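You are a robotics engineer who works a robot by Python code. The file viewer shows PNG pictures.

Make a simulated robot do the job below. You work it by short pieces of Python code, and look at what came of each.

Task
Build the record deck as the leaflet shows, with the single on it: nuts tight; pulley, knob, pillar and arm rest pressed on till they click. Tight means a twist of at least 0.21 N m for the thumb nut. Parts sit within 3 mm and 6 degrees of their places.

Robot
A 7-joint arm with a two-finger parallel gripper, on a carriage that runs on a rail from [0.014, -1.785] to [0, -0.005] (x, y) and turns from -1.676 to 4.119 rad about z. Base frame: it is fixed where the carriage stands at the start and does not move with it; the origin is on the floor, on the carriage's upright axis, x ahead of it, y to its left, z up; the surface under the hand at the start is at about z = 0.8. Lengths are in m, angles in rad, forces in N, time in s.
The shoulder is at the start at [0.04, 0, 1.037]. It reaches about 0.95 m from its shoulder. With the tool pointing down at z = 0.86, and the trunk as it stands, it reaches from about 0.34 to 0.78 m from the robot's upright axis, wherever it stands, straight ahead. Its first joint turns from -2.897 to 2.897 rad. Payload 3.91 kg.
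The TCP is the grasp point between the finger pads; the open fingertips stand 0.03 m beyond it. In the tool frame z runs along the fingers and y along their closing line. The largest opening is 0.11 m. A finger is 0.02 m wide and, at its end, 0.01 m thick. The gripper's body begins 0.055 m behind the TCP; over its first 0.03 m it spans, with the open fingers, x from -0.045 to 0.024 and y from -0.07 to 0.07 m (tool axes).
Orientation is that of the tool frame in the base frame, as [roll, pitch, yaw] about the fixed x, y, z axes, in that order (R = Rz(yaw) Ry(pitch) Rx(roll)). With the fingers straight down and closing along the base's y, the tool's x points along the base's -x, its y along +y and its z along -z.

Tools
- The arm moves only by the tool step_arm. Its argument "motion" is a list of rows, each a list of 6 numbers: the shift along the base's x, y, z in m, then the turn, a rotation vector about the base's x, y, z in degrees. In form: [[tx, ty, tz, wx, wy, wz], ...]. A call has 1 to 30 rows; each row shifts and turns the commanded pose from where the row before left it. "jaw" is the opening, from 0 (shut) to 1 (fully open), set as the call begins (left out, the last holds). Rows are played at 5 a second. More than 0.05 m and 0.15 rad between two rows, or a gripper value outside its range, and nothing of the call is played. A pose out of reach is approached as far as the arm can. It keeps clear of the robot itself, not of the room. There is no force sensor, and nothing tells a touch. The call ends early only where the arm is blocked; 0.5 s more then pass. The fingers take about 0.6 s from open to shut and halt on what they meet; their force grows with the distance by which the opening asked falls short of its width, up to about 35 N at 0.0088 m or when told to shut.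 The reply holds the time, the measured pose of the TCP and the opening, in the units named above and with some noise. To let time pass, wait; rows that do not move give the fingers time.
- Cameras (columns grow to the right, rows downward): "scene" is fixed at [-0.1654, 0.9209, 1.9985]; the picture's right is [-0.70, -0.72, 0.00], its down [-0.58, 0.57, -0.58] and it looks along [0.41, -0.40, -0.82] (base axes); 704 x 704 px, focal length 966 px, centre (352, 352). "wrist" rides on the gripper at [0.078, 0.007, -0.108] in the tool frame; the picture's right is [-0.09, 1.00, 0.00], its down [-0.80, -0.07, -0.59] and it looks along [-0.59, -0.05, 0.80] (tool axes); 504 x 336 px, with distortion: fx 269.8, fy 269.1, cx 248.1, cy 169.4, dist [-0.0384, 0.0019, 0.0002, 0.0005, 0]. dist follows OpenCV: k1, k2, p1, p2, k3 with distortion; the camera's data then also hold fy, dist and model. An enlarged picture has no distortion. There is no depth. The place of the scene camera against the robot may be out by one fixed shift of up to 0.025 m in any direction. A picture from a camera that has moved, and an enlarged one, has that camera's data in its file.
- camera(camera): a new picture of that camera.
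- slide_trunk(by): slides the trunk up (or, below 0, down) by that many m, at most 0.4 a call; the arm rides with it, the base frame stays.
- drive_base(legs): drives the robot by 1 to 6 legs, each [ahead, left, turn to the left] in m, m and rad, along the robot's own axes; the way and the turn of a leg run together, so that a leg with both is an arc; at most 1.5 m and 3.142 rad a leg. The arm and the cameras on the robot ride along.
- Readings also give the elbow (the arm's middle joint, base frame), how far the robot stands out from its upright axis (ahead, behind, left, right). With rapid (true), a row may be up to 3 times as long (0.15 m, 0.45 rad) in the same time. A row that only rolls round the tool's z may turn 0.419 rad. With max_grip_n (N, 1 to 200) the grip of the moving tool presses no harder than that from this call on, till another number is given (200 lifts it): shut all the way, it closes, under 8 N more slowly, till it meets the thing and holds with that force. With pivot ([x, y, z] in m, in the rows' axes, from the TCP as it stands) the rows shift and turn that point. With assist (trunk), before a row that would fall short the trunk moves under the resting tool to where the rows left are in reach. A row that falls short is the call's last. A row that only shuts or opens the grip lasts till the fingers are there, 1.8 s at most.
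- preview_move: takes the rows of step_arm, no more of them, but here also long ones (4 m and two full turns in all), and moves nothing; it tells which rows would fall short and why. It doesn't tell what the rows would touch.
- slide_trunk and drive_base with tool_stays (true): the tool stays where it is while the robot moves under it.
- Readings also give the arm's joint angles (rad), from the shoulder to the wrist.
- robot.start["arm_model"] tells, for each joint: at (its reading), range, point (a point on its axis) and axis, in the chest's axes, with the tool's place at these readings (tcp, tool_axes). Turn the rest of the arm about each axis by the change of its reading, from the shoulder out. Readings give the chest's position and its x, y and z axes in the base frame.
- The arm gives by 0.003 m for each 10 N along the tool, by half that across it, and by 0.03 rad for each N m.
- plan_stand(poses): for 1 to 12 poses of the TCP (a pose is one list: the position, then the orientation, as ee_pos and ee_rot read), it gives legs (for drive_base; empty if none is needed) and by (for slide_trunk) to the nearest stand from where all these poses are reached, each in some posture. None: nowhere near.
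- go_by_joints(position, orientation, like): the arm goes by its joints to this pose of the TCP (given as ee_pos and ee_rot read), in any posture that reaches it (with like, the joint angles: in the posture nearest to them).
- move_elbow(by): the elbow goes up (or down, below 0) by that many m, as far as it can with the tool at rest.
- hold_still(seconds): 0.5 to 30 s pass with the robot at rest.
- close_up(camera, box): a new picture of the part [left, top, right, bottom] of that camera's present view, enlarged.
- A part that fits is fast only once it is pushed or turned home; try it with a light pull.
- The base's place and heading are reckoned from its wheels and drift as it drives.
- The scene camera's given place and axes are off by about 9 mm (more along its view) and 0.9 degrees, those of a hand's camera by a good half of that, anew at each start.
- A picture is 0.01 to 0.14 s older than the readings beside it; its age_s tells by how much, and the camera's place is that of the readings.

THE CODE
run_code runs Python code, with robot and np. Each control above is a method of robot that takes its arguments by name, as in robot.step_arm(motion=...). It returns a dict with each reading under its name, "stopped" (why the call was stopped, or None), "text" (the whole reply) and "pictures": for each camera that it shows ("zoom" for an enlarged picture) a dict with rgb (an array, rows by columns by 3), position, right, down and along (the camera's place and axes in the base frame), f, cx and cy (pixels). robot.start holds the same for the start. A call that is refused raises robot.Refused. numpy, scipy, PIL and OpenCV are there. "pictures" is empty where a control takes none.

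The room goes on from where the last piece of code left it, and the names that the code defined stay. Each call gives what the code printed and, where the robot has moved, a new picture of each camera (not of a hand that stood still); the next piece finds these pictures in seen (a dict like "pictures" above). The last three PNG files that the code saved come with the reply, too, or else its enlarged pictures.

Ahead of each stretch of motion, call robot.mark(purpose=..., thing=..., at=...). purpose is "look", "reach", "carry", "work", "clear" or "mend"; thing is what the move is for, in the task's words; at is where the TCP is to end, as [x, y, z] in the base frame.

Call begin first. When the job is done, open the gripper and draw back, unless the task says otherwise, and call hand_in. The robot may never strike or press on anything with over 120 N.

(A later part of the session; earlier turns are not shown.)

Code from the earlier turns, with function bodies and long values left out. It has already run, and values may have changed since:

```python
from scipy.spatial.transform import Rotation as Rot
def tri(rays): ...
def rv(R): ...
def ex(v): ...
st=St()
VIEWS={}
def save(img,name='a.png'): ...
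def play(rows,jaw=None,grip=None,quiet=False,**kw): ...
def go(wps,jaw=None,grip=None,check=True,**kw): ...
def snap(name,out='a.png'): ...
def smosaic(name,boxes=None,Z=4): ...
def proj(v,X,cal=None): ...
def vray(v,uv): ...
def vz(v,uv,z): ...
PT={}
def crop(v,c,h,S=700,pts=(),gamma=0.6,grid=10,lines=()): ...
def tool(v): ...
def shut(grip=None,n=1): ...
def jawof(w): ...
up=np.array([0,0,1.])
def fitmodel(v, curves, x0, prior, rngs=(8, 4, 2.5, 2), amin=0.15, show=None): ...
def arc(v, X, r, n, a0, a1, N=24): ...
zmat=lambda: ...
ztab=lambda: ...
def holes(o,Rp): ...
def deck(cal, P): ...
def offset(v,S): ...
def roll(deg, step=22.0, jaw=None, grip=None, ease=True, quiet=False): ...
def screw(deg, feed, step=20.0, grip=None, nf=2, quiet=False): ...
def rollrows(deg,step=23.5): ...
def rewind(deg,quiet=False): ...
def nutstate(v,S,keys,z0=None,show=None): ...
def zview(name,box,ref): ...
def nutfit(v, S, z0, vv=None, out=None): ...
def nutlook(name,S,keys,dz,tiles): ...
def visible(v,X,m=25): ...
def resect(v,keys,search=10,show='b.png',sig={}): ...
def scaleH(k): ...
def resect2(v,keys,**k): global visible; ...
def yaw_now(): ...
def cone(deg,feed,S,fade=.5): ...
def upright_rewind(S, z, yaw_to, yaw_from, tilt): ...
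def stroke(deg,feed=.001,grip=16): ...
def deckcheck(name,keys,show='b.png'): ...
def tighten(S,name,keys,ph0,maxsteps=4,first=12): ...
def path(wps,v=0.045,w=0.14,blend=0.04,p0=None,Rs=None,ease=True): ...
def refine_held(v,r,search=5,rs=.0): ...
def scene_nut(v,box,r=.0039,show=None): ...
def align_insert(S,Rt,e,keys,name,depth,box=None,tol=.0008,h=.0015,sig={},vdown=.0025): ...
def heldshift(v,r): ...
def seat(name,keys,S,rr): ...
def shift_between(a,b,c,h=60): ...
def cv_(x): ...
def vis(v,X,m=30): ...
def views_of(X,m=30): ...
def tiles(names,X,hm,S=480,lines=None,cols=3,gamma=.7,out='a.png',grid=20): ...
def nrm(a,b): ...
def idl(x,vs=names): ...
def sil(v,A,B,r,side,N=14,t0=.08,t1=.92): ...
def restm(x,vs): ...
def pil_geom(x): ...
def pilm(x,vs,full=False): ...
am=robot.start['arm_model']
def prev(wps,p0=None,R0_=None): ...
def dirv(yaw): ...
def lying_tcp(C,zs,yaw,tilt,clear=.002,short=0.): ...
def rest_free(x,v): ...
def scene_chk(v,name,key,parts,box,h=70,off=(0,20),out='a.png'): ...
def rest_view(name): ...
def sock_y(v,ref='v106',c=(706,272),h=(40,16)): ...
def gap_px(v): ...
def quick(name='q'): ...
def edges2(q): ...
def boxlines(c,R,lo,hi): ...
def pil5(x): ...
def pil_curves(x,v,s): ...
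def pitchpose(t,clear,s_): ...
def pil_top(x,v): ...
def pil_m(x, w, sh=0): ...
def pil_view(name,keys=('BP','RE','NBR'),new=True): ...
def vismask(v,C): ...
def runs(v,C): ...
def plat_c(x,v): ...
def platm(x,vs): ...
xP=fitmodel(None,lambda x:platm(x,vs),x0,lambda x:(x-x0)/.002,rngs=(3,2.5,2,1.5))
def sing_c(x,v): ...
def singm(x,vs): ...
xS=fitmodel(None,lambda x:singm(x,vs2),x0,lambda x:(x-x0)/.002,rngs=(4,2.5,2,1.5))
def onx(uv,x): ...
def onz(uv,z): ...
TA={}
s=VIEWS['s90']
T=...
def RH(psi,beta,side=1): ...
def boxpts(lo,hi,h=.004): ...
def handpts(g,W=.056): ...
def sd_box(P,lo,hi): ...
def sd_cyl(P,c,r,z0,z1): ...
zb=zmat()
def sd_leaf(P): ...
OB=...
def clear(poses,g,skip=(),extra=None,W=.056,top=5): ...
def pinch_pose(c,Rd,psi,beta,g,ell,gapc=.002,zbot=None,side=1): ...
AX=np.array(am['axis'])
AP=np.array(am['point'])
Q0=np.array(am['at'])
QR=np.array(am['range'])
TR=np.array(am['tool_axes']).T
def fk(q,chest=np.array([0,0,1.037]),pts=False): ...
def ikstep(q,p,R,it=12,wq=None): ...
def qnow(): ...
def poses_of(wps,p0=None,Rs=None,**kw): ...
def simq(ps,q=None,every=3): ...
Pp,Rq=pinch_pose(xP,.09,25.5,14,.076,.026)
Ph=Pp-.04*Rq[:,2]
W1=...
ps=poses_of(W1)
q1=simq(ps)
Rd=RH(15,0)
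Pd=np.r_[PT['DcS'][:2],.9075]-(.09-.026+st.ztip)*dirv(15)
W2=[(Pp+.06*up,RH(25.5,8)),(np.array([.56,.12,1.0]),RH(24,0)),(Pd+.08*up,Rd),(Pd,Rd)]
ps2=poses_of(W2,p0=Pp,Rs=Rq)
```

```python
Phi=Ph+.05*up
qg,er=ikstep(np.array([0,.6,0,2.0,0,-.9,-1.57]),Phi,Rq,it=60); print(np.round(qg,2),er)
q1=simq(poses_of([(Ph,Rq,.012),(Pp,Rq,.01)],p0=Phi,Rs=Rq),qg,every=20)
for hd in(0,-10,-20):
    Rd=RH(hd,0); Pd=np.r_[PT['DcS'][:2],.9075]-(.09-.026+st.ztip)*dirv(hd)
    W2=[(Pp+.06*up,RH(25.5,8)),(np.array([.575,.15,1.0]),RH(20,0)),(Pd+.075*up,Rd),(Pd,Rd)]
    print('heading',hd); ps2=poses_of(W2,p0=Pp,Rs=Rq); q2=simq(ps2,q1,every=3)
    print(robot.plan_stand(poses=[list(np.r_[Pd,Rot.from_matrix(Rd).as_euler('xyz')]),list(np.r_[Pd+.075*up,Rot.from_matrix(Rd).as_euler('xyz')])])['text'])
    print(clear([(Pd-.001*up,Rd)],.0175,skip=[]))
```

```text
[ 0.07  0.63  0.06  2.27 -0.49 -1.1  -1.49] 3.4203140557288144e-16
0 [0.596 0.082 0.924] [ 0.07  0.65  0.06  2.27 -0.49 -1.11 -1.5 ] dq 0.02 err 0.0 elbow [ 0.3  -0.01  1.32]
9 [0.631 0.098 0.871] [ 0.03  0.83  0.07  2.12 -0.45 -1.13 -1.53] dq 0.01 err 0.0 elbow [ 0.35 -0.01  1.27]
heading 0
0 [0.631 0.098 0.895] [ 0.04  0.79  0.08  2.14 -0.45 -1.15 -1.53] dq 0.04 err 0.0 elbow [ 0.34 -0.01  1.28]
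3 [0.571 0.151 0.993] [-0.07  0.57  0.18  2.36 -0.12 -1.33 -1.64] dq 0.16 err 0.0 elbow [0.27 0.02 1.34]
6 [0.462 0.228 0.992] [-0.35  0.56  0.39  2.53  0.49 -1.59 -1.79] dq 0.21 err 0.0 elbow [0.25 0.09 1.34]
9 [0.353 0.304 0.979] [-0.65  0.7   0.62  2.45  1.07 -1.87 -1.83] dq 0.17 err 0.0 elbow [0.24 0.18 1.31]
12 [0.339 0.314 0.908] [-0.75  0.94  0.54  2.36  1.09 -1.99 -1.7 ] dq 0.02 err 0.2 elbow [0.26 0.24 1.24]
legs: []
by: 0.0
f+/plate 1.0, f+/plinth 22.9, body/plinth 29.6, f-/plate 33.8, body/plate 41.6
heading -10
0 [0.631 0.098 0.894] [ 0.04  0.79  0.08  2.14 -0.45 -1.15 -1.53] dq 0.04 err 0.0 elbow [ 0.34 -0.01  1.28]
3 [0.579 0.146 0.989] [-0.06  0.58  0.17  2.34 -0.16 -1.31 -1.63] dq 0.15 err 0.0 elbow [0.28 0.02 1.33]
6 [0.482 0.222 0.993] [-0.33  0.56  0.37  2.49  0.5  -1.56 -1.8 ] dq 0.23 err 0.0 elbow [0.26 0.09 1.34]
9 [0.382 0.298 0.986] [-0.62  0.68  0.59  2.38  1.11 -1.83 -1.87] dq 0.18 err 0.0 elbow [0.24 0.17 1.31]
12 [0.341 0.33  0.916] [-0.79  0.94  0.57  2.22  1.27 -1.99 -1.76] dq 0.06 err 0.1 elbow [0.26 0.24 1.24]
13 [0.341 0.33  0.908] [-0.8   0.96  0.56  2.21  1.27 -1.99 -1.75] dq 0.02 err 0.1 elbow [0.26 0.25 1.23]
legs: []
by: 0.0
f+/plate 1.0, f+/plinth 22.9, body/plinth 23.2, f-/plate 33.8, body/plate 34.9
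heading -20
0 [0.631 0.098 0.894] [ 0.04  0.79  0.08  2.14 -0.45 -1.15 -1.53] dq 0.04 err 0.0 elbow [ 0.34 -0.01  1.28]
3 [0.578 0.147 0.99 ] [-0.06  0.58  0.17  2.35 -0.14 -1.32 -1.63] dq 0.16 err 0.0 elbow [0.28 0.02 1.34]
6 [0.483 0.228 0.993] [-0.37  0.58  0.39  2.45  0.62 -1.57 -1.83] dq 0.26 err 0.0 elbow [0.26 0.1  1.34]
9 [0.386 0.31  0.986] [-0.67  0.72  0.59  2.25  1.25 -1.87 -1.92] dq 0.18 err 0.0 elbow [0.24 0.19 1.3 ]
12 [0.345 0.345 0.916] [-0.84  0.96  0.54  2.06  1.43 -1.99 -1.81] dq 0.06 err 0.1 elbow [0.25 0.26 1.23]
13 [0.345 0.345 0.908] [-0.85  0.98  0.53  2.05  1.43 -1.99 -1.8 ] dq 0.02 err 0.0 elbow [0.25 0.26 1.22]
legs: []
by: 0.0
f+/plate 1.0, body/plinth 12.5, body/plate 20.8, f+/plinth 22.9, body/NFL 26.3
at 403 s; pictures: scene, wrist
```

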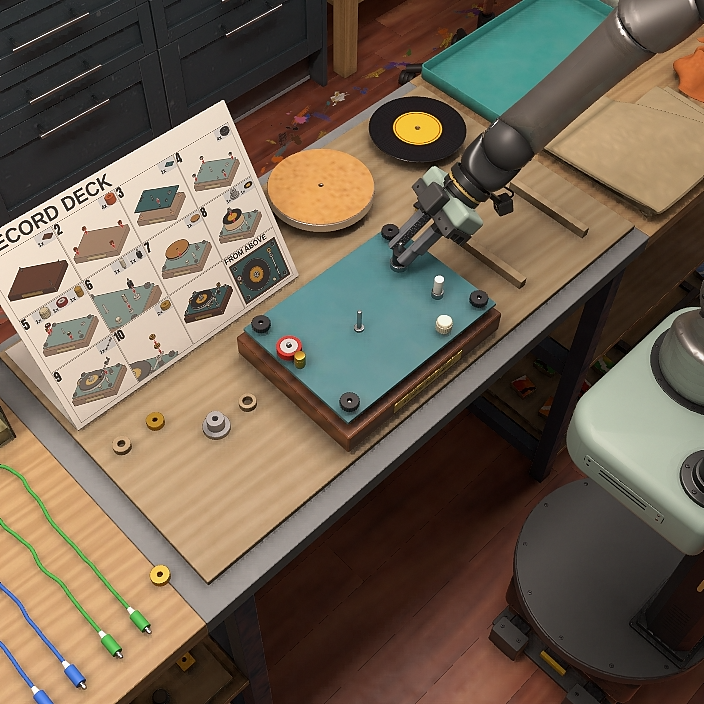

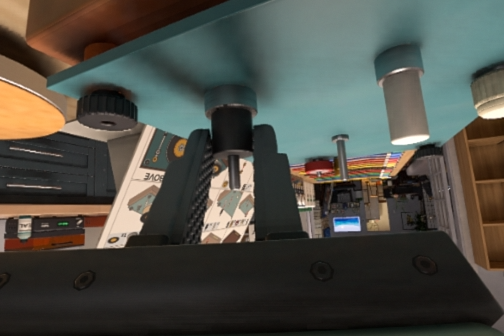

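```python
def ik_fix(q,p,R,q3,it=60):
    q=q.copy(); q[2]=q3; idx=[0,1,3,4,5,6]
    for _ in range(it):
        pp,RR,P,A=fk(q,pts=True); J=np.vstack([np.cross(A,pp-P).T,A.T*.2])[:,idx]; er=np.r_[p-pp,.2*rv(R@RR.T)]
        q[idx]+=np.clip(J.T@np.linalg.solve(J@J.T+1e-5*np.eye(6),er),-.3,.3)
    return q
for hd in(5,0,-10):
    Rd=RH(hd,0); Pd=np.r_[PT['DcS'][:2],.9075]-(.09-.026+st.ztip)*dirv(hd); q=q2.copy()
    for q3 in(.6,.3,0,-.3,-.6,-.9):
        q=ik_fix(q,Pd,Rd,q3); qb=ik_fix(q,Pd-.04*dirv(hd)+.05*up,Rd,q3); print(hd,np.round(q,2),'elbow',np.round(fk(q,pts=True)[2][3],2),'| backed q4,q6',np.round(qb[[3,5]],2))
q=qg.copy()
for q3 in(0,-.3,-.6,-.9):
    q=ik_fix(q,Pp,Rq,q3); print(np.round(q,2),'elbow',np.round(fk(q,pts=True)[2][3],2))
```

```text
5 [-0.65  0.97  0.6   2.43  0.94 -2.05 -1.73] elbow [0.29 0.22 1.23] | backed q4,q6 [ 2.52 -1.96]
5 [-0.95  0.85  0.3   2.43  1.08 -1.82 -1.58] elbow [0.21 0.26 1.26] | backed q4,q6 [ 2.52 -1.75]
5 [-1.25  0.82  0.    2.43  1.16 -1.61 -1.48] elbow [0.14 0.29 1.27] | backed q4,q6 [ 2.52 -1.58]
5 [-1.55  0.85 -0.3   2.43  1.23 -1.39 -1.39] elbow [0.06 0.31 1.26] | backed q4,q6 [ 2.52 -1.4 ]
5 [-1.85  0.97 -0.6   2.43  1.29 -1.14 -1.3 ] elbow [-0.03  0.32  1.23] | backed q4,q6 [ 2.52 -1.18]
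5 [-2.14  1.21 -0.9   2.43  1.34 -0.77 -1.19] elbow [-0.13  0.32  1.15] | backed q4,q6 [ 2.52 -0.88]
0 [-0.7   0.96  0.6   2.36  1.05 -2.04 -1.73] elbow [0.28 0.23 1.23] | backed q4,q6 [ 2.43 -1.95]
0 [-0.99  0.85  0.3   2.36  1.19 -1.8  -1.61] elbow [0.2  0.26 1.26] | backed q4,q6 [ 2.43 -1.74]
0 [-1.28  0.82  0.    2.36  1.28 -1.58 -1.53] elbow [0.13 0.29 1.27] | backed q4,q6 [ 2.43 -1.56]
0 [-1.57  0.85 -0.3   2.36  1.35 -1.36 -1.48] elbow [0.05 0.31 1.26] | backed q4,q6 [ 2.43 -1.38]
0 [-1.86  0.96 -0.6   2.36  1.43 -1.1  -1.43] elbow [-0.03  0.32  1.23] | backed q4,q6 [ 2.43 -1.16]
0 [-2.14  1.2  -0.9   2.36  1.53 -0.74 -1.39] elbow [-0.13  0.32  1.15] | backed q4,q6 [ 2.43 -0.87]
-10 [-0.76  0.98  0.6   2.21  1.24 -2.02 -1.76] elbow [0.27 0.24 1.22] | backed q4,q6 [ 2.26 -1.97]
-10 [-1.03  0.87  0.3   2.21  1.38 -1.78 -1.69] elbow [0.19 0.27 1.25] | backed q4,q6 [ 2.26 -1.76]
-10 [-1.31  0.84  0.    2.21  1.48 -1.56 -1.66] elbow [0.12 0.3  1.26] | backed q4,q6 [ 2.26 -1.57]
-10 [-1.58  0.87 -0.3   2.21  1.58 -1.34 -1.65] elbow [0.05 0.31 1.25] | backed q4,q6 [ 2.26 -1.39]
-10 [-1.85  0.98 -0.6   2.21  1.7  -1.09 -1.67] elbow [-0.03  0.33  1.22] | backed q4,q6 [ 2.26 -1.18]
-10 [-2.11  1.19 -0.9   2.21  1.9  -0.77 -1.76] elbow [-0.12  0.33  1.16] | backed q4,q6 [ 2.26 -0.91]
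[-0.03  0.83  0.    2.12 -0.44 -1.15 -1.49] elbow [0.35 0.01 1.27]
[-0.3   0.86 -0.3   2.12 -0.41 -1.24 -1.28] elbow [0.34 0.08 1.26]
[-0.55  0.96 -0.6   2.12 -0.36 -1.33 -1.05] elbow [0.33 0.15 1.23]
[-0.8   1.16 -0.9   2.12 -0.26 -1.42 -0.76] elbow [0.31 0.23 1.17]
at 403 s; pictures: none, as the robot has not moved
```

```python
Pl=st.p+.065*up-.008*dirv(70)
Phi=Ph+.075*up
qa,_=ikstep(qnow(),Pl,st.R); qg=ik_fix(qg,Phi,Rq,-.45); print(np.round(qa,2),np.round(qg,2))
ps=[fk(qa+t*(qg-qa)) for t in np.linspace(0,1,13)]
for p,R in ps[::2]: print(np.round(p,3),np.round(R[:,2],2))
print(clear(ps,.076))
print(clear(poses_of([(Pl,st.R,.02)]),.076))
print(clear(poses_of([(Ph,Rq,.012),(Pp,Rq,.01)],p0=Phi,Rs=Rq),.076,top=8))
```

```text
[ 0.48  0.29  0.61  2.24  1.12  0.6  -2.08] [-0.39  0.61 -0.45  2.28 -0.52 -1.18 -1.19]
[0.469 0.162 0.993] [ 0.25  0.66 -0.71]
[0.492 0.096 0.931] [ 0.33  0.38 -0.86]
[0.522 0.037 0.9  ] [ 0.47  0.11 -0.87]
[0.558 0.001 0.897] [ 0.65 -0.04 -0.76]
[ 0.59  -0.002  0.912] [ 0.82 -0.03 -0.57]
[0.607 0.029 0.935] [ 0.91  0.14 -0.39]
[0.596 0.082 0.955] [ 0.88  0.42 -0.24]
f+/bar1 16.0@5, f+/plate 17.3@2, f+/arm_head 21.5@7, f+/arm_tube 23.2@7, f+/pillarpin 26.4@1
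f-/NBR 15.8@0, f+/rest 19.1@0, f+/pillar 22.8@0, f-/pillar 25.3@0, f+/plate 30.5@0
f+/platter 1.6@7, f+/board 3.8@11, body/arm_head 8.5@9, body/plinth 10.1@11, f+/table 15.5@11, body/board 16.3@11, body/bar1 16.4@7, f+/standP 20.3@11
at 403 s; pictures: none, as the robot has not moved
```

```python
def flip_wps(Pa,Pb,qa,qb,n=8,arc_=.012):
    out=[]; q=qa.copy()
    for t in np.linspace(0,1,n+1)[1:]:
        p=Pa+t*(Pb-Pa)+4*arc_*t*(1-t)*up; ql=qa+t*(qb-qa); q=ql.copy(); idx=[0,1,3]
        for _ in range(30):
            pp,RR,P,A=fk(q,pts=True); J=np.cross(A,pp-P).T[:,idx]; q[idx]+=np.linalg.solve(J,p-pp)*.7
        out.append((p,fk(q)[1],q.copy()))
    return out
F=flip_wps(Pl,Phi,qa,qg)
for p,R,q in F: print(np.round(p,3),np.round(R[:,2],2),np.round(q,2))
W1=[(Pl,st.R,.025)]+[(p,R) for p,R,q in F[:-1]]+[(Phi,Rq),(Ph,Rq,.02)]
ps=poses_of(W1,blend=.01,w=.12); print(len(ps)); _=simq(ps,every=2); print(clear(ps,.076))
rows=path(W1,blend=.01,w=.12)
print(robot.preview_move(motion=rows)['text'])
for ang in(-150,-120,-90,90,120,150):
    print(ang,robot.preview_move(motion=rows+[[0,0,.12,0,0,0],[0,0,0]+list(Rq[:,2]*ang)])['text'][:120])
```

```text
[0.485 0.152 0.994] [ 0.37  0.45 -0.81] [ 0.28  0.2   0.48  2.23  0.91  0.38 -1.97]
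[0.5   0.142 0.993] [ 0.51  0.29 -0.81] [ 0.09  0.18  0.35  2.26  0.71  0.16 -1.86]
[0.516 0.132 0.99 ] [ 0.64  0.18 -0.75] [-0.07  0.19  0.21  2.29  0.51 -0.07 -1.75]
[0.532 0.122 0.986] [ 0.75  0.13 -0.65] [-0.19  0.23  0.08  2.33  0.3  -0.29 -1.64]
[0.548 0.112 0.981] [ 0.83  0.14 -0.54] [-0.29  0.29 -0.05  2.36  0.1  -0.51 -1.52]
[0.564 0.102 0.974] [ 0.88  0.2  -0.43] [-0.34  0.38 -0.18  2.37 -0.11 -0.73 -1.41]
[0.58  0.092 0.965] [ 0.9   0.29 -0.32] [-0.37  0.49 -0.32  2.35 -0.31 -0.96 -1.3 ]
[0.596 0.082 0.955] [ 0.88  0.42 -0.24] [-0.39  0.61 -0.45  2.28 -0.52 -1.18 -1.19]
22
0 [0.471 0.168 0.941] [ 0.48  0.44  0.64  2.26  1.25  0.47 -2.28] dq 0.08 err 0.0 elbow [ 0.22 -0.07  1.37]
2 [0.47  0.162 0.988] [ 0.48  0.29  0.61  2.24  1.12  0.58 -2.09] dq 0.09 err 0.0 elbow [ 0.17 -0.04  1.39]
4 [0.481 0.154 0.993] [ 0.39  0.23  0.57  2.23  0.96  0.43 -2.  ] dq 0.08 err 0.0 elbow [ 0.16 -0.03  1.4 ]
6 [0.493 0.146 0.993] [ 0.27  0.19  0.51  2.24  0.77  0.24 -1.88] dq 0.10 err 0.0 elbow [ 0.15 -0.01  1.4 ]
8 [0.509 0.136 0.991] [ 0.07  0.18  0.34  2.27  0.58  0.04 -1.78] dq 0.11 err 0.0 elbow [0.14 0.01 1.4 ]
10 [0.527 0.125 0.987] [ 0.03  0.22  0.32  2.32  0.49 -0.23 -1.81] dq 0.14 err 0.0 elbow [0.16 0.01 1.4 ]
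12 [0.548 0.112 0.98 ] [ 0.12  0.31  0.4   2.36  0.26 -0.53 -1.76] dq 0.15 err 0.0 elbow [ 0.19 -0.    1.39]
14 [0.572 0.096 0.969] [ 0.24  0.45  0.41  2.36 -0.07 -0.81 -1.71] dq 0.18 err 0.0 elbow [ 0.23 -0.03  1.36]
16 [0.595 0.082 0.952] [ 0.37  0.61  0.41  2.28 -0.46 -0.96 -1.65] dq 0.19 err 0.0 elbow [ 0.28 -0.07  1.33]
18 [0.596 0.082 0.914] [ 0.35  0.72  0.38  2.26 -0.48 -1.04 -1.71] dq 0.05 err 0.0 elbow [ 0.31 -0.08  1.3 ]
20 [0.596 0.082 0.884] [ 0.34  0.81  0.36  2.24 -0.48 -1.09 -1.75] dq 0.03 err 0.0 elbow [ 0.33 -0.09  1.27]
21 [0.596 0.082 0.88 ] [ 0.34  0.82  0.36  2.24 -0.48 -1.1  -1.75] dq 0.01 err 0.0 elbow [ 0.33 -0.09  1.27]
f+/board 13.5@21, f+/platter 14.1@19, body/bar1 15.9@21, f-/NBR 18.0@0, f+/rest 20.6@0
every row is in reach
-150 every row is in reach
-120 every row is in reach
-90 every row is in reach
90 every row is in reach
120 every row is in reach
150 every row is in reach
at 403 s; pictures: scene, wrist
```

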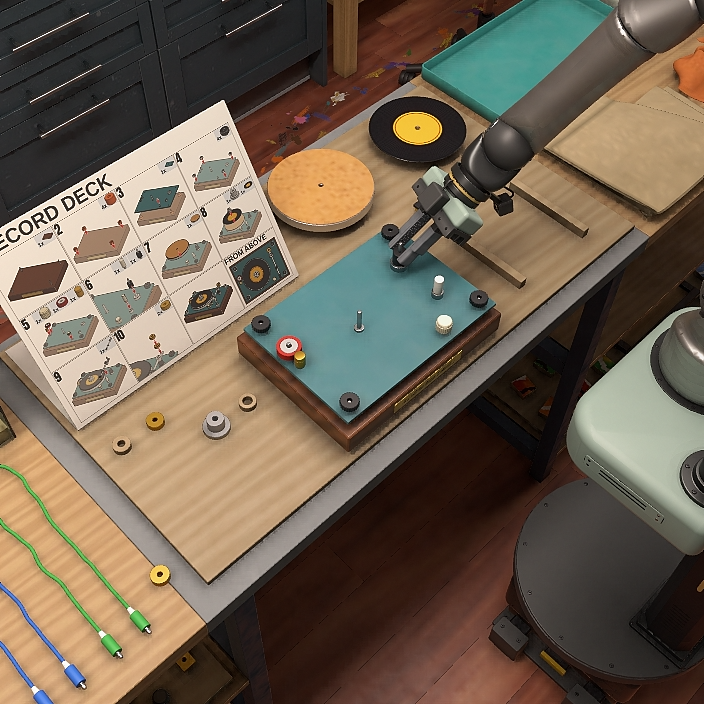

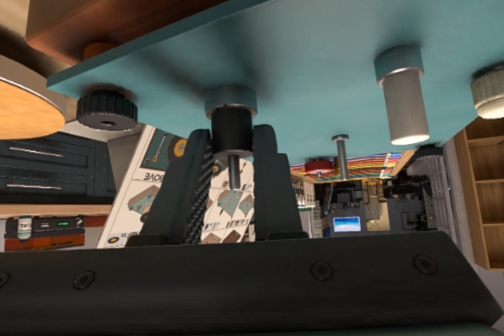

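```python
for ang in(-120,-100,100,120):
    print(2*ang,robot.preview_move(motion=rows+[[0,0,.12,0,0,0],[0,0,0]+list(Rq[:,2]*ang),[0,0,0]+list(Rq[:,2]*ang)])['text'][:160])
hd=-4; Rd=RH(hd,0); Pd=np.r_[PT['DcS'][:2],.9075]-(.09-.026+st.ztip)*dirv(hd)
def longrows(wps,p,R):
    out=[]
    for w in wps:
        out.append([float(a) for a in np.r_[w[0]-p,np.degrees(rv(w[1]@R.T))]]); p,R=w[0],w[1]
    return out
W2=[(Pp,Rq),(Pp+.06*up,RH(25.5,8)),(np.array([.585,.16,1.0]),RH(18,0)),(Pd+.075*up,Rd),(Pd,Rd),(Pd-.04*dirv(hd),Rd)]
print(robot.preview_move(motion=rows+longrows(W2,Ph,Rq))['text'])
```

```text
-240 would fall short: row 25 (row 25: joint 2, 7 at its end (1 is at the shoulder); short by 0.002 m and 0.646 rad; another posture of the arm reaches the last pose
-200 every row is in reach
200 every row is in reach
240 every row is in reach
every row is in reach
at 403 s; pictures: scene, wrist
```

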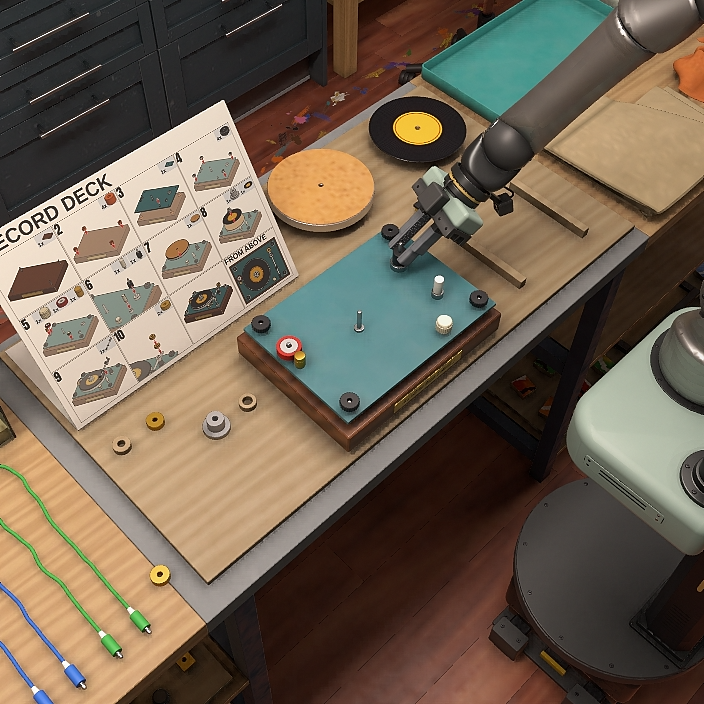

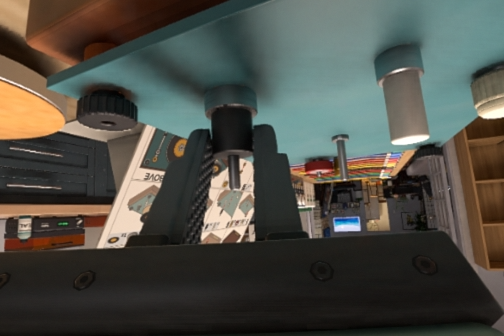

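```python
robot.mark(purpose='clear',thing='pillar',at=list(Pl))
play([[0,0,0,0,0,0]],jaw=jawof(.076),grip=200,quiet=True)
robot.mark(purpose='reach',thing='platter',at=list(Pp))
W1=[(Pl,st.R,.025)]+[(p,R) for p,R,q in F[:-1]]+[(Phi,Rq),(Ph+.004*up,Rq,.015)]
r=go(W1,blend=.01,w=.12)
v=snap('v126'); s=smosaic('s126',[(280,130)])
save(crop(s,proj(s,Ph),330,S=1000,grid=50),'b.png')
```

```text
t 409.2 cmd [0.5961 0.0816 0.8843] cam-cmd [-1.7  1.3  1.8] ee-cmd [-2.8  0.1  1.4] rot [ 4.8  2.1 -3.6] gap 0.0759 q [0.361, 0.806, 0.391, 2.25, -0.475, -1.084, -1.761] chest 1.0374
at 409 s; pictures: scene, wrist, a.png, b.png
```

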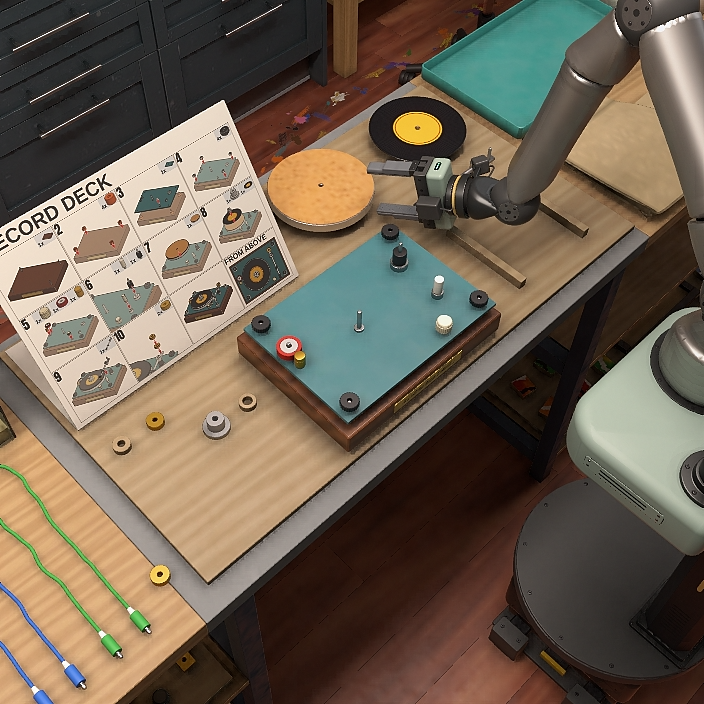

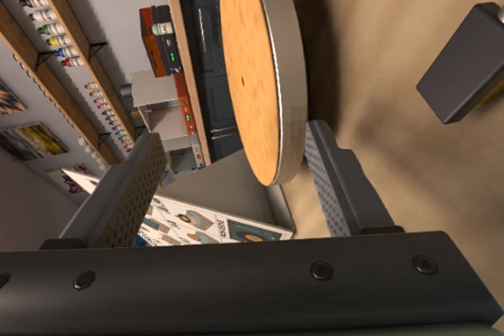

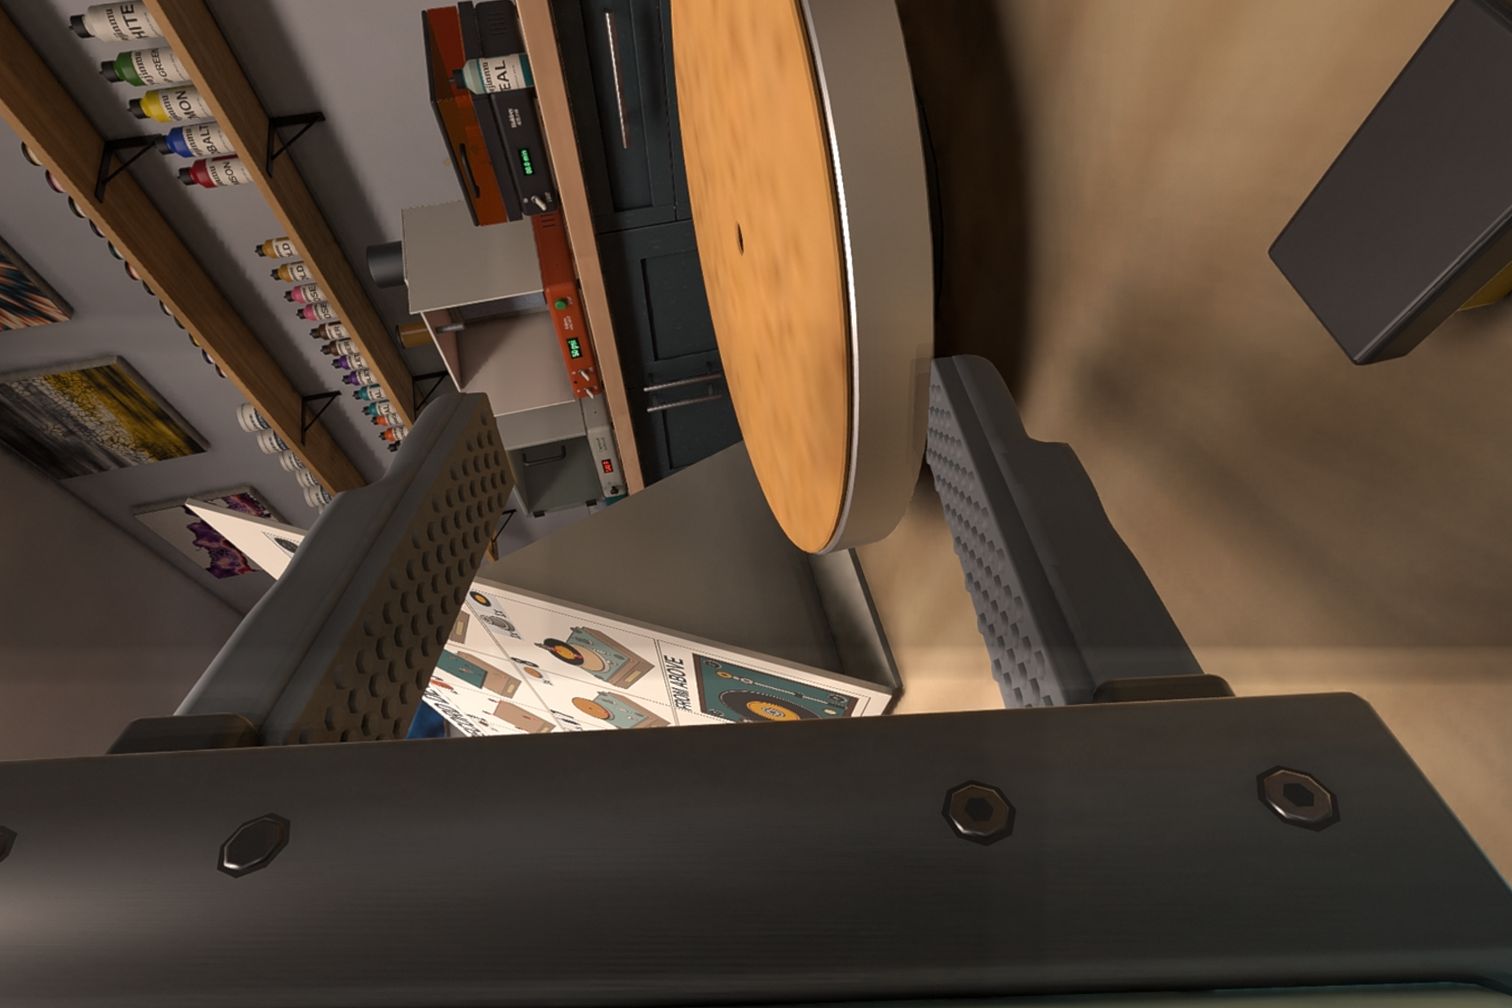

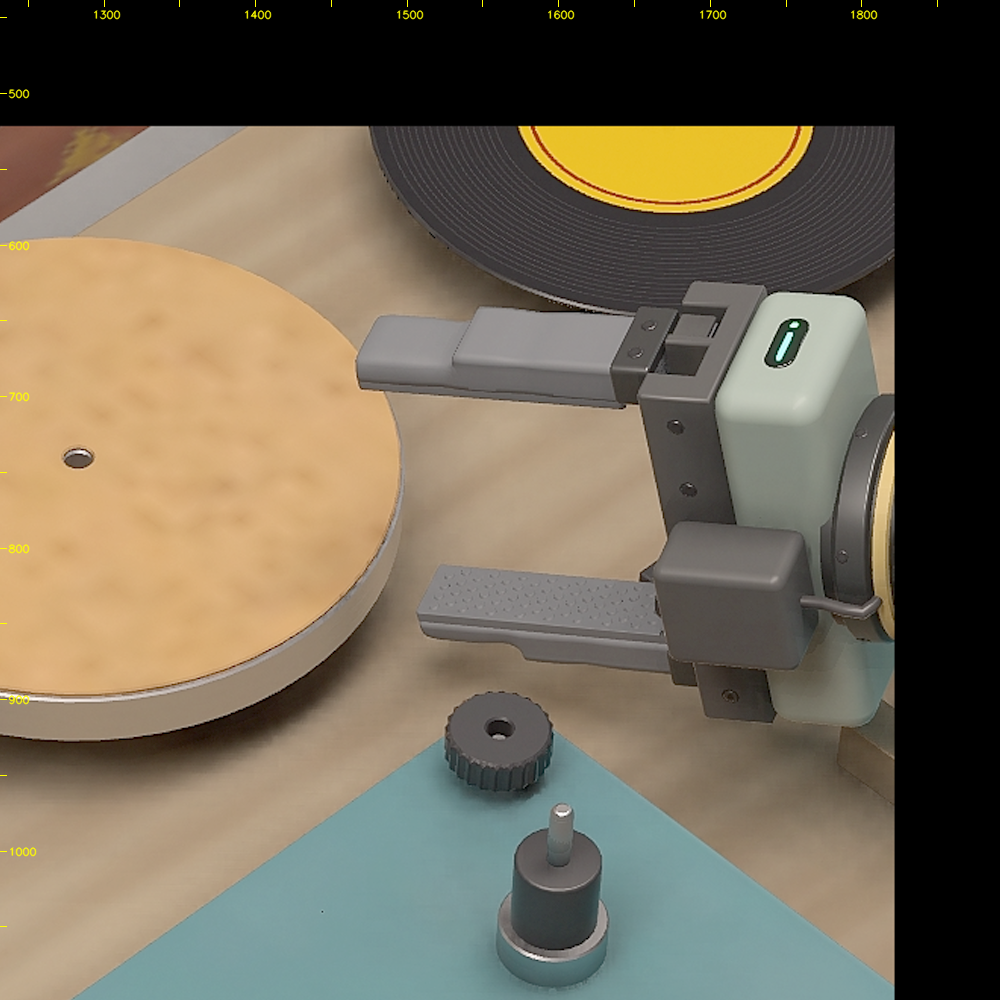

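```python
for uv in[(926,125),(938,170),(942,215),(940,285)]:
    Y=vz(v,uv,zb); print(np.round(Y,4),round(np.linalg.norm(Y[:2]-xP[:2])*1e3,1))
def disc_c(c,n,v,th=.017,full=True):
    # c = centre of the cork top
    return [arc(v,c,.0888,n,100,260,50),arc(v,c-th*n,.0899,n,-70,70,50),arc(v,c-.0019*n,.0899,n,-70,70,50)]
def fit_disc(v,c0,n0,sp=.002,sn=.004,rngs=(8,4,2.5,2),use=(0,1),fn=None):
    fn=fn or disc_c
    e1=np.cross(n0,[0,1,0]); e1/=np.linalg.norm(e1); e2=np.cross(n0,e1)
    def cn(x): n=n0+x[3]*e1+x[4]*e2; return x[:3],n/np.linalg.norm(n)
    vs_=v if isinstance(v,list) else [v]
    RR=[[runs(w,c) for c in fn(c0,n0,w)] for w in vs_]
    def cur(x):
        c,n=cn(x); return [(w,k[sl]) for w,rr in zip(vs_,RR) for j,(k,r_) in enumerate(zip(fn(c,n,w),rr)) if j in use for sl in r_]
    x0=np.r_[c0,0,0]; x=fitmodel(None,cur,x0,lambda x:(x-x0)/np.r_[sp,sp,sp,sn,sn],rngs=rngs); st.cur=cur(x); return cn(x)
c,n=fit_disc(v,xP[:3],up); print(np.round((c-xP[:3])*1e3,1),n)
save(crop(v,(830,290),300,S=900,lines=[proj(w,k) for w,k in st.cur],gamma=.45,grid=50),'a.png')
p,R=tool(v); p=p-(c-xP[:3]); e=p-st.p; print('e',np.round(e*1e3,1))
```

```text
[0.6874 0.0935 0.8133] 44.6
[0.6772 0.0978 0.8133] 46.4
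[0.6703 0.1048 0.8133] 46.2
[0.6626 0.1195 0.8133] 45.8
edge med px 0.01 inl 0.98 sd [0.28 0.62 0.17 1.05 0.87]
[-1.3 -0.3 -0. ] [-0.0023 -0.0022  1.    ]
e [-0.4  1.7  1.9]
at 409 s; pictures: a.png
```

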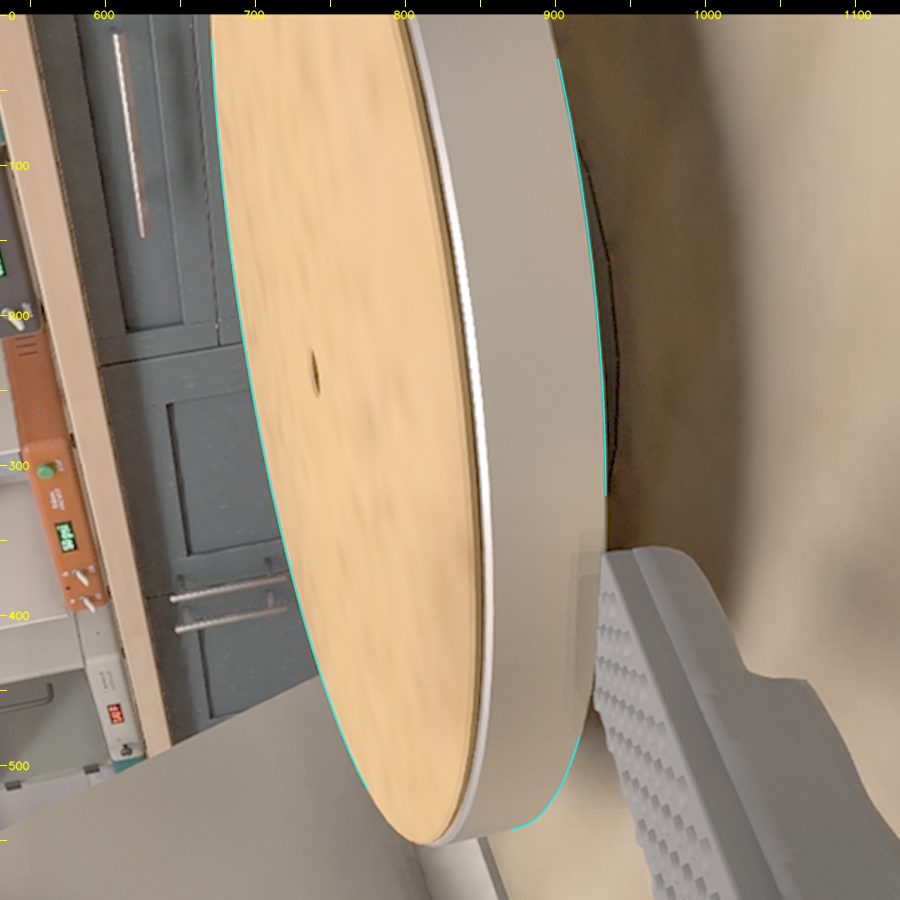

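```python
Pp,Rq=pinch_pose(xP,.09,25.5,13,.076,.026,gapc=.0022)
Pm=Pp-.03*dirv(25.5)+.003*up
W=[(Pm-.7*e,Rq,.006),(Pp-.7*e,Rq,.007)]
print(clear([(p+.7*e,R) for p,R in poses_of(W,blend=.004)],.076,top=6))
r=go(W,blend=.004)
v=snap('v127'); c,n=fit_disc(v,xP[:3],up); print(np.round((c-xP[:3])*1e3,1),n)
p,R=tool(v); p=p-(c-xP[:3]); print('true-target',np.round((p-Pp)*1e3,1)); print(clear([(p,R)],.076))
```

```text
f+/platter 2.2@8, f+/board 4.0@8, body/arm_head 7.2@5, body/plinth 9.8@8, body/bar1 10.5@3, body/board 15.1@8
t 411.2 cmd [0.6308 0.0969 0.8692] cam-cmd [-0.5 -0.2  1.1] ee-cmd [-3.  -0.5  0.4] rot [ 1.4  2.6 -1.7] gap 0.0759 q [0.312, 0.885, 0.384, 2.126, -0.457, -1.059, -1.765] chest 1.0374
edge med px 0.15 inl 0.89 sd [0.16 0.45 0.1  0.8  0.74]
[-0.7 -1.1  0.1] [-0.0003 -0.0004  1.    ]
true-target [ 0.5 -0.2 -0.4]
f+/platter 2.6, f+/board 3.5, body/arm_head 7.5, body/plinth 9.7, body/board 14.7
at 411 s; pictures: scene, wrist, a.png
```

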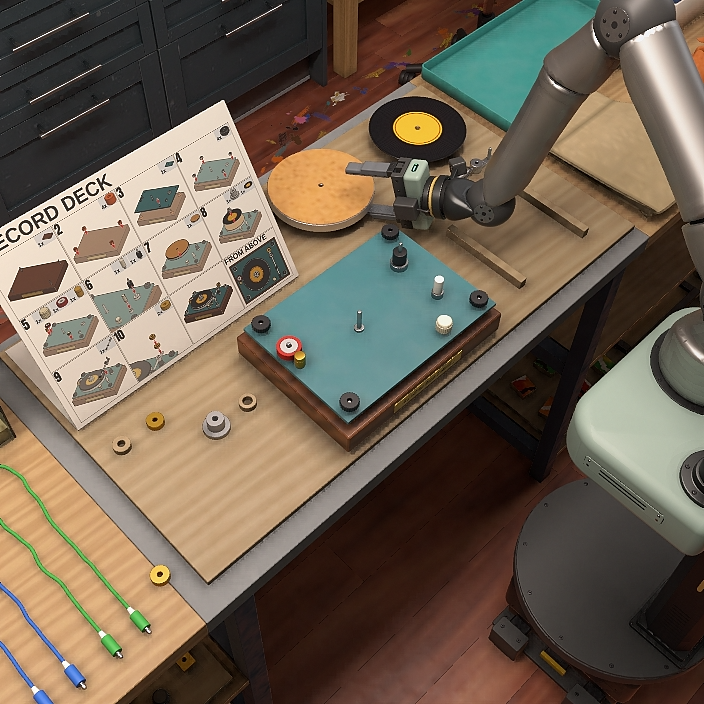

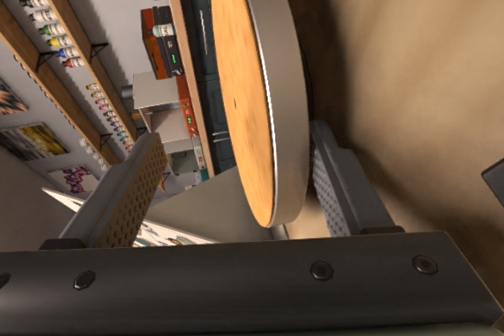

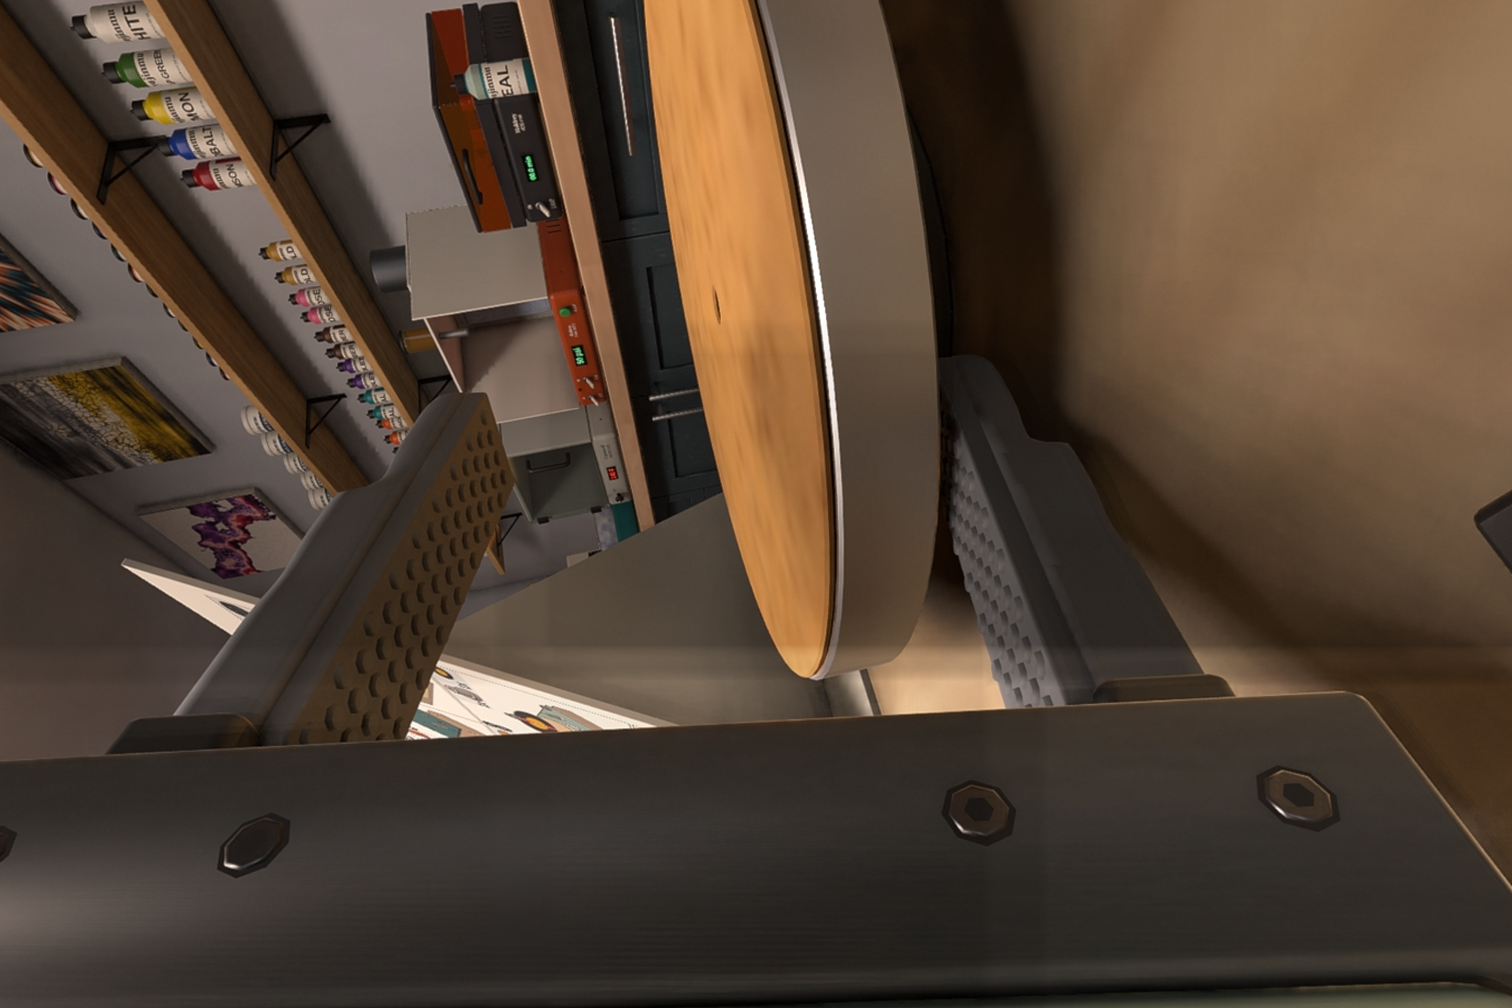

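```python
r=shut(7)
v=snap('v128'); s=smosaic('s128',[(250,110)])
save(crop(s,proj(s,xP[:3])+[80,0],330,S=900,grid=50),'b.png')
```

```text
t 416.2 cmd [0.6308 0.0969 0.8692] cam-cmd [-0.5 -0.9 -0.6] ee-cmd [-1.   0.2  1.4] rot [ 5.   3.3 -0.7] gap 0.0189 q [0.312, 0.887, 0.382, 2.124, -0.464, -1.058, -1.758] chest 1.0374
at 416 s; pictures: scene, wrist, a.png, b.png
```

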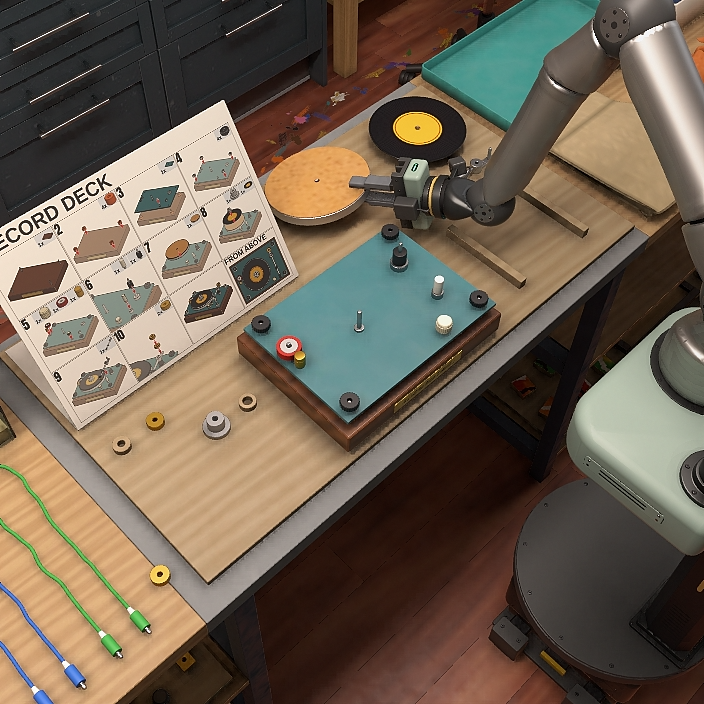

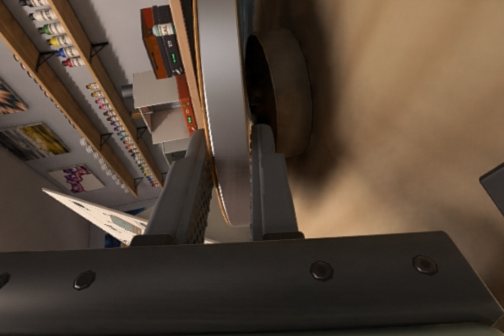

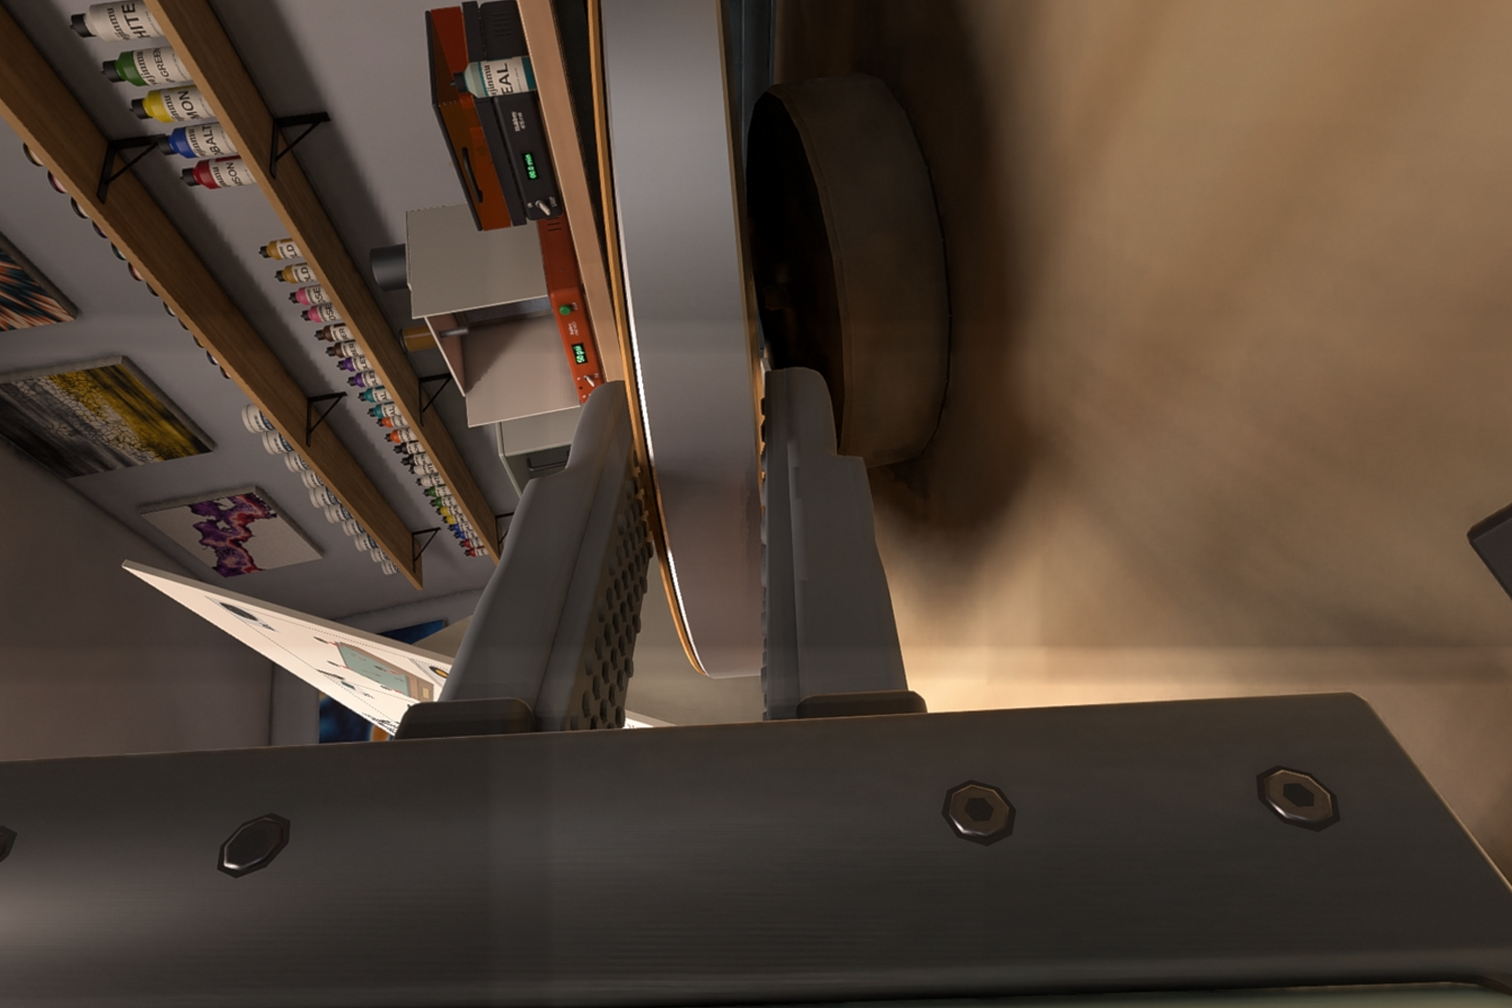

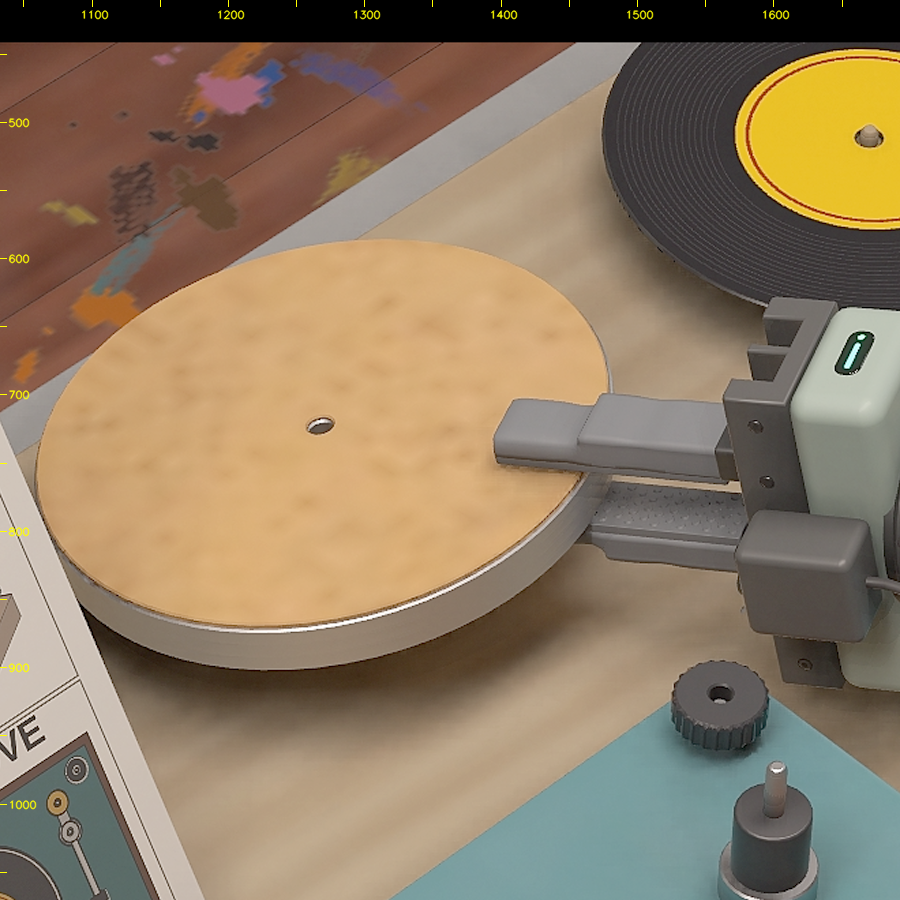

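```python
r=shut(200)
P1=st.p+.075*up+.004*dirv(25.5); R1=RH(25.5,1)
robot.mark(purpose='carry',thing='platter',at=list(Pd))
r=go([(st.p+.02*up,RH(25.5,12.5),.008),(P1,R1,.016)],blend=.01)
v=snap('v129'); s=smosaic('s129',[(250,70)])
p,R=tool(v); c0=p+R@np.array([0,-.009,st.ztip+.064]); n0=-R[:,1]
save(crop(s,proj(s,c0)+[80,0],330,S=900,grid=50,lines=[proj(s,k) for k in disc_c(c0,n0,s)]),'b.png')
```

```text
t 416.9 cmd [0.6308 0.0969 0.8692] cam-cmd [ 0.2 -0.8  1.8] ee-cmd [ 0.  -0.1 -0.1] rot [ 11.1 -12.   -1. ] gap 0.0178 q [0.312, 0.894, 0.382, 2.122, -0.468, -1.077, -1.761] chest 1.0374
t 419.0 cmd [0.6344 0.0986 0.9442] cam-cmd [-1.9  1.2  0.5] ee-cmd [-2.2  0.8 -0.1] rot [-0.3  9.9  4.3] gap 0.0178 q [0.361, 0.808, 0.443, 2.159, -0.492, -1.199, -1.742] chest 1.0378
at 419 s; pictures: scene, wrist, a.png, b.png
```

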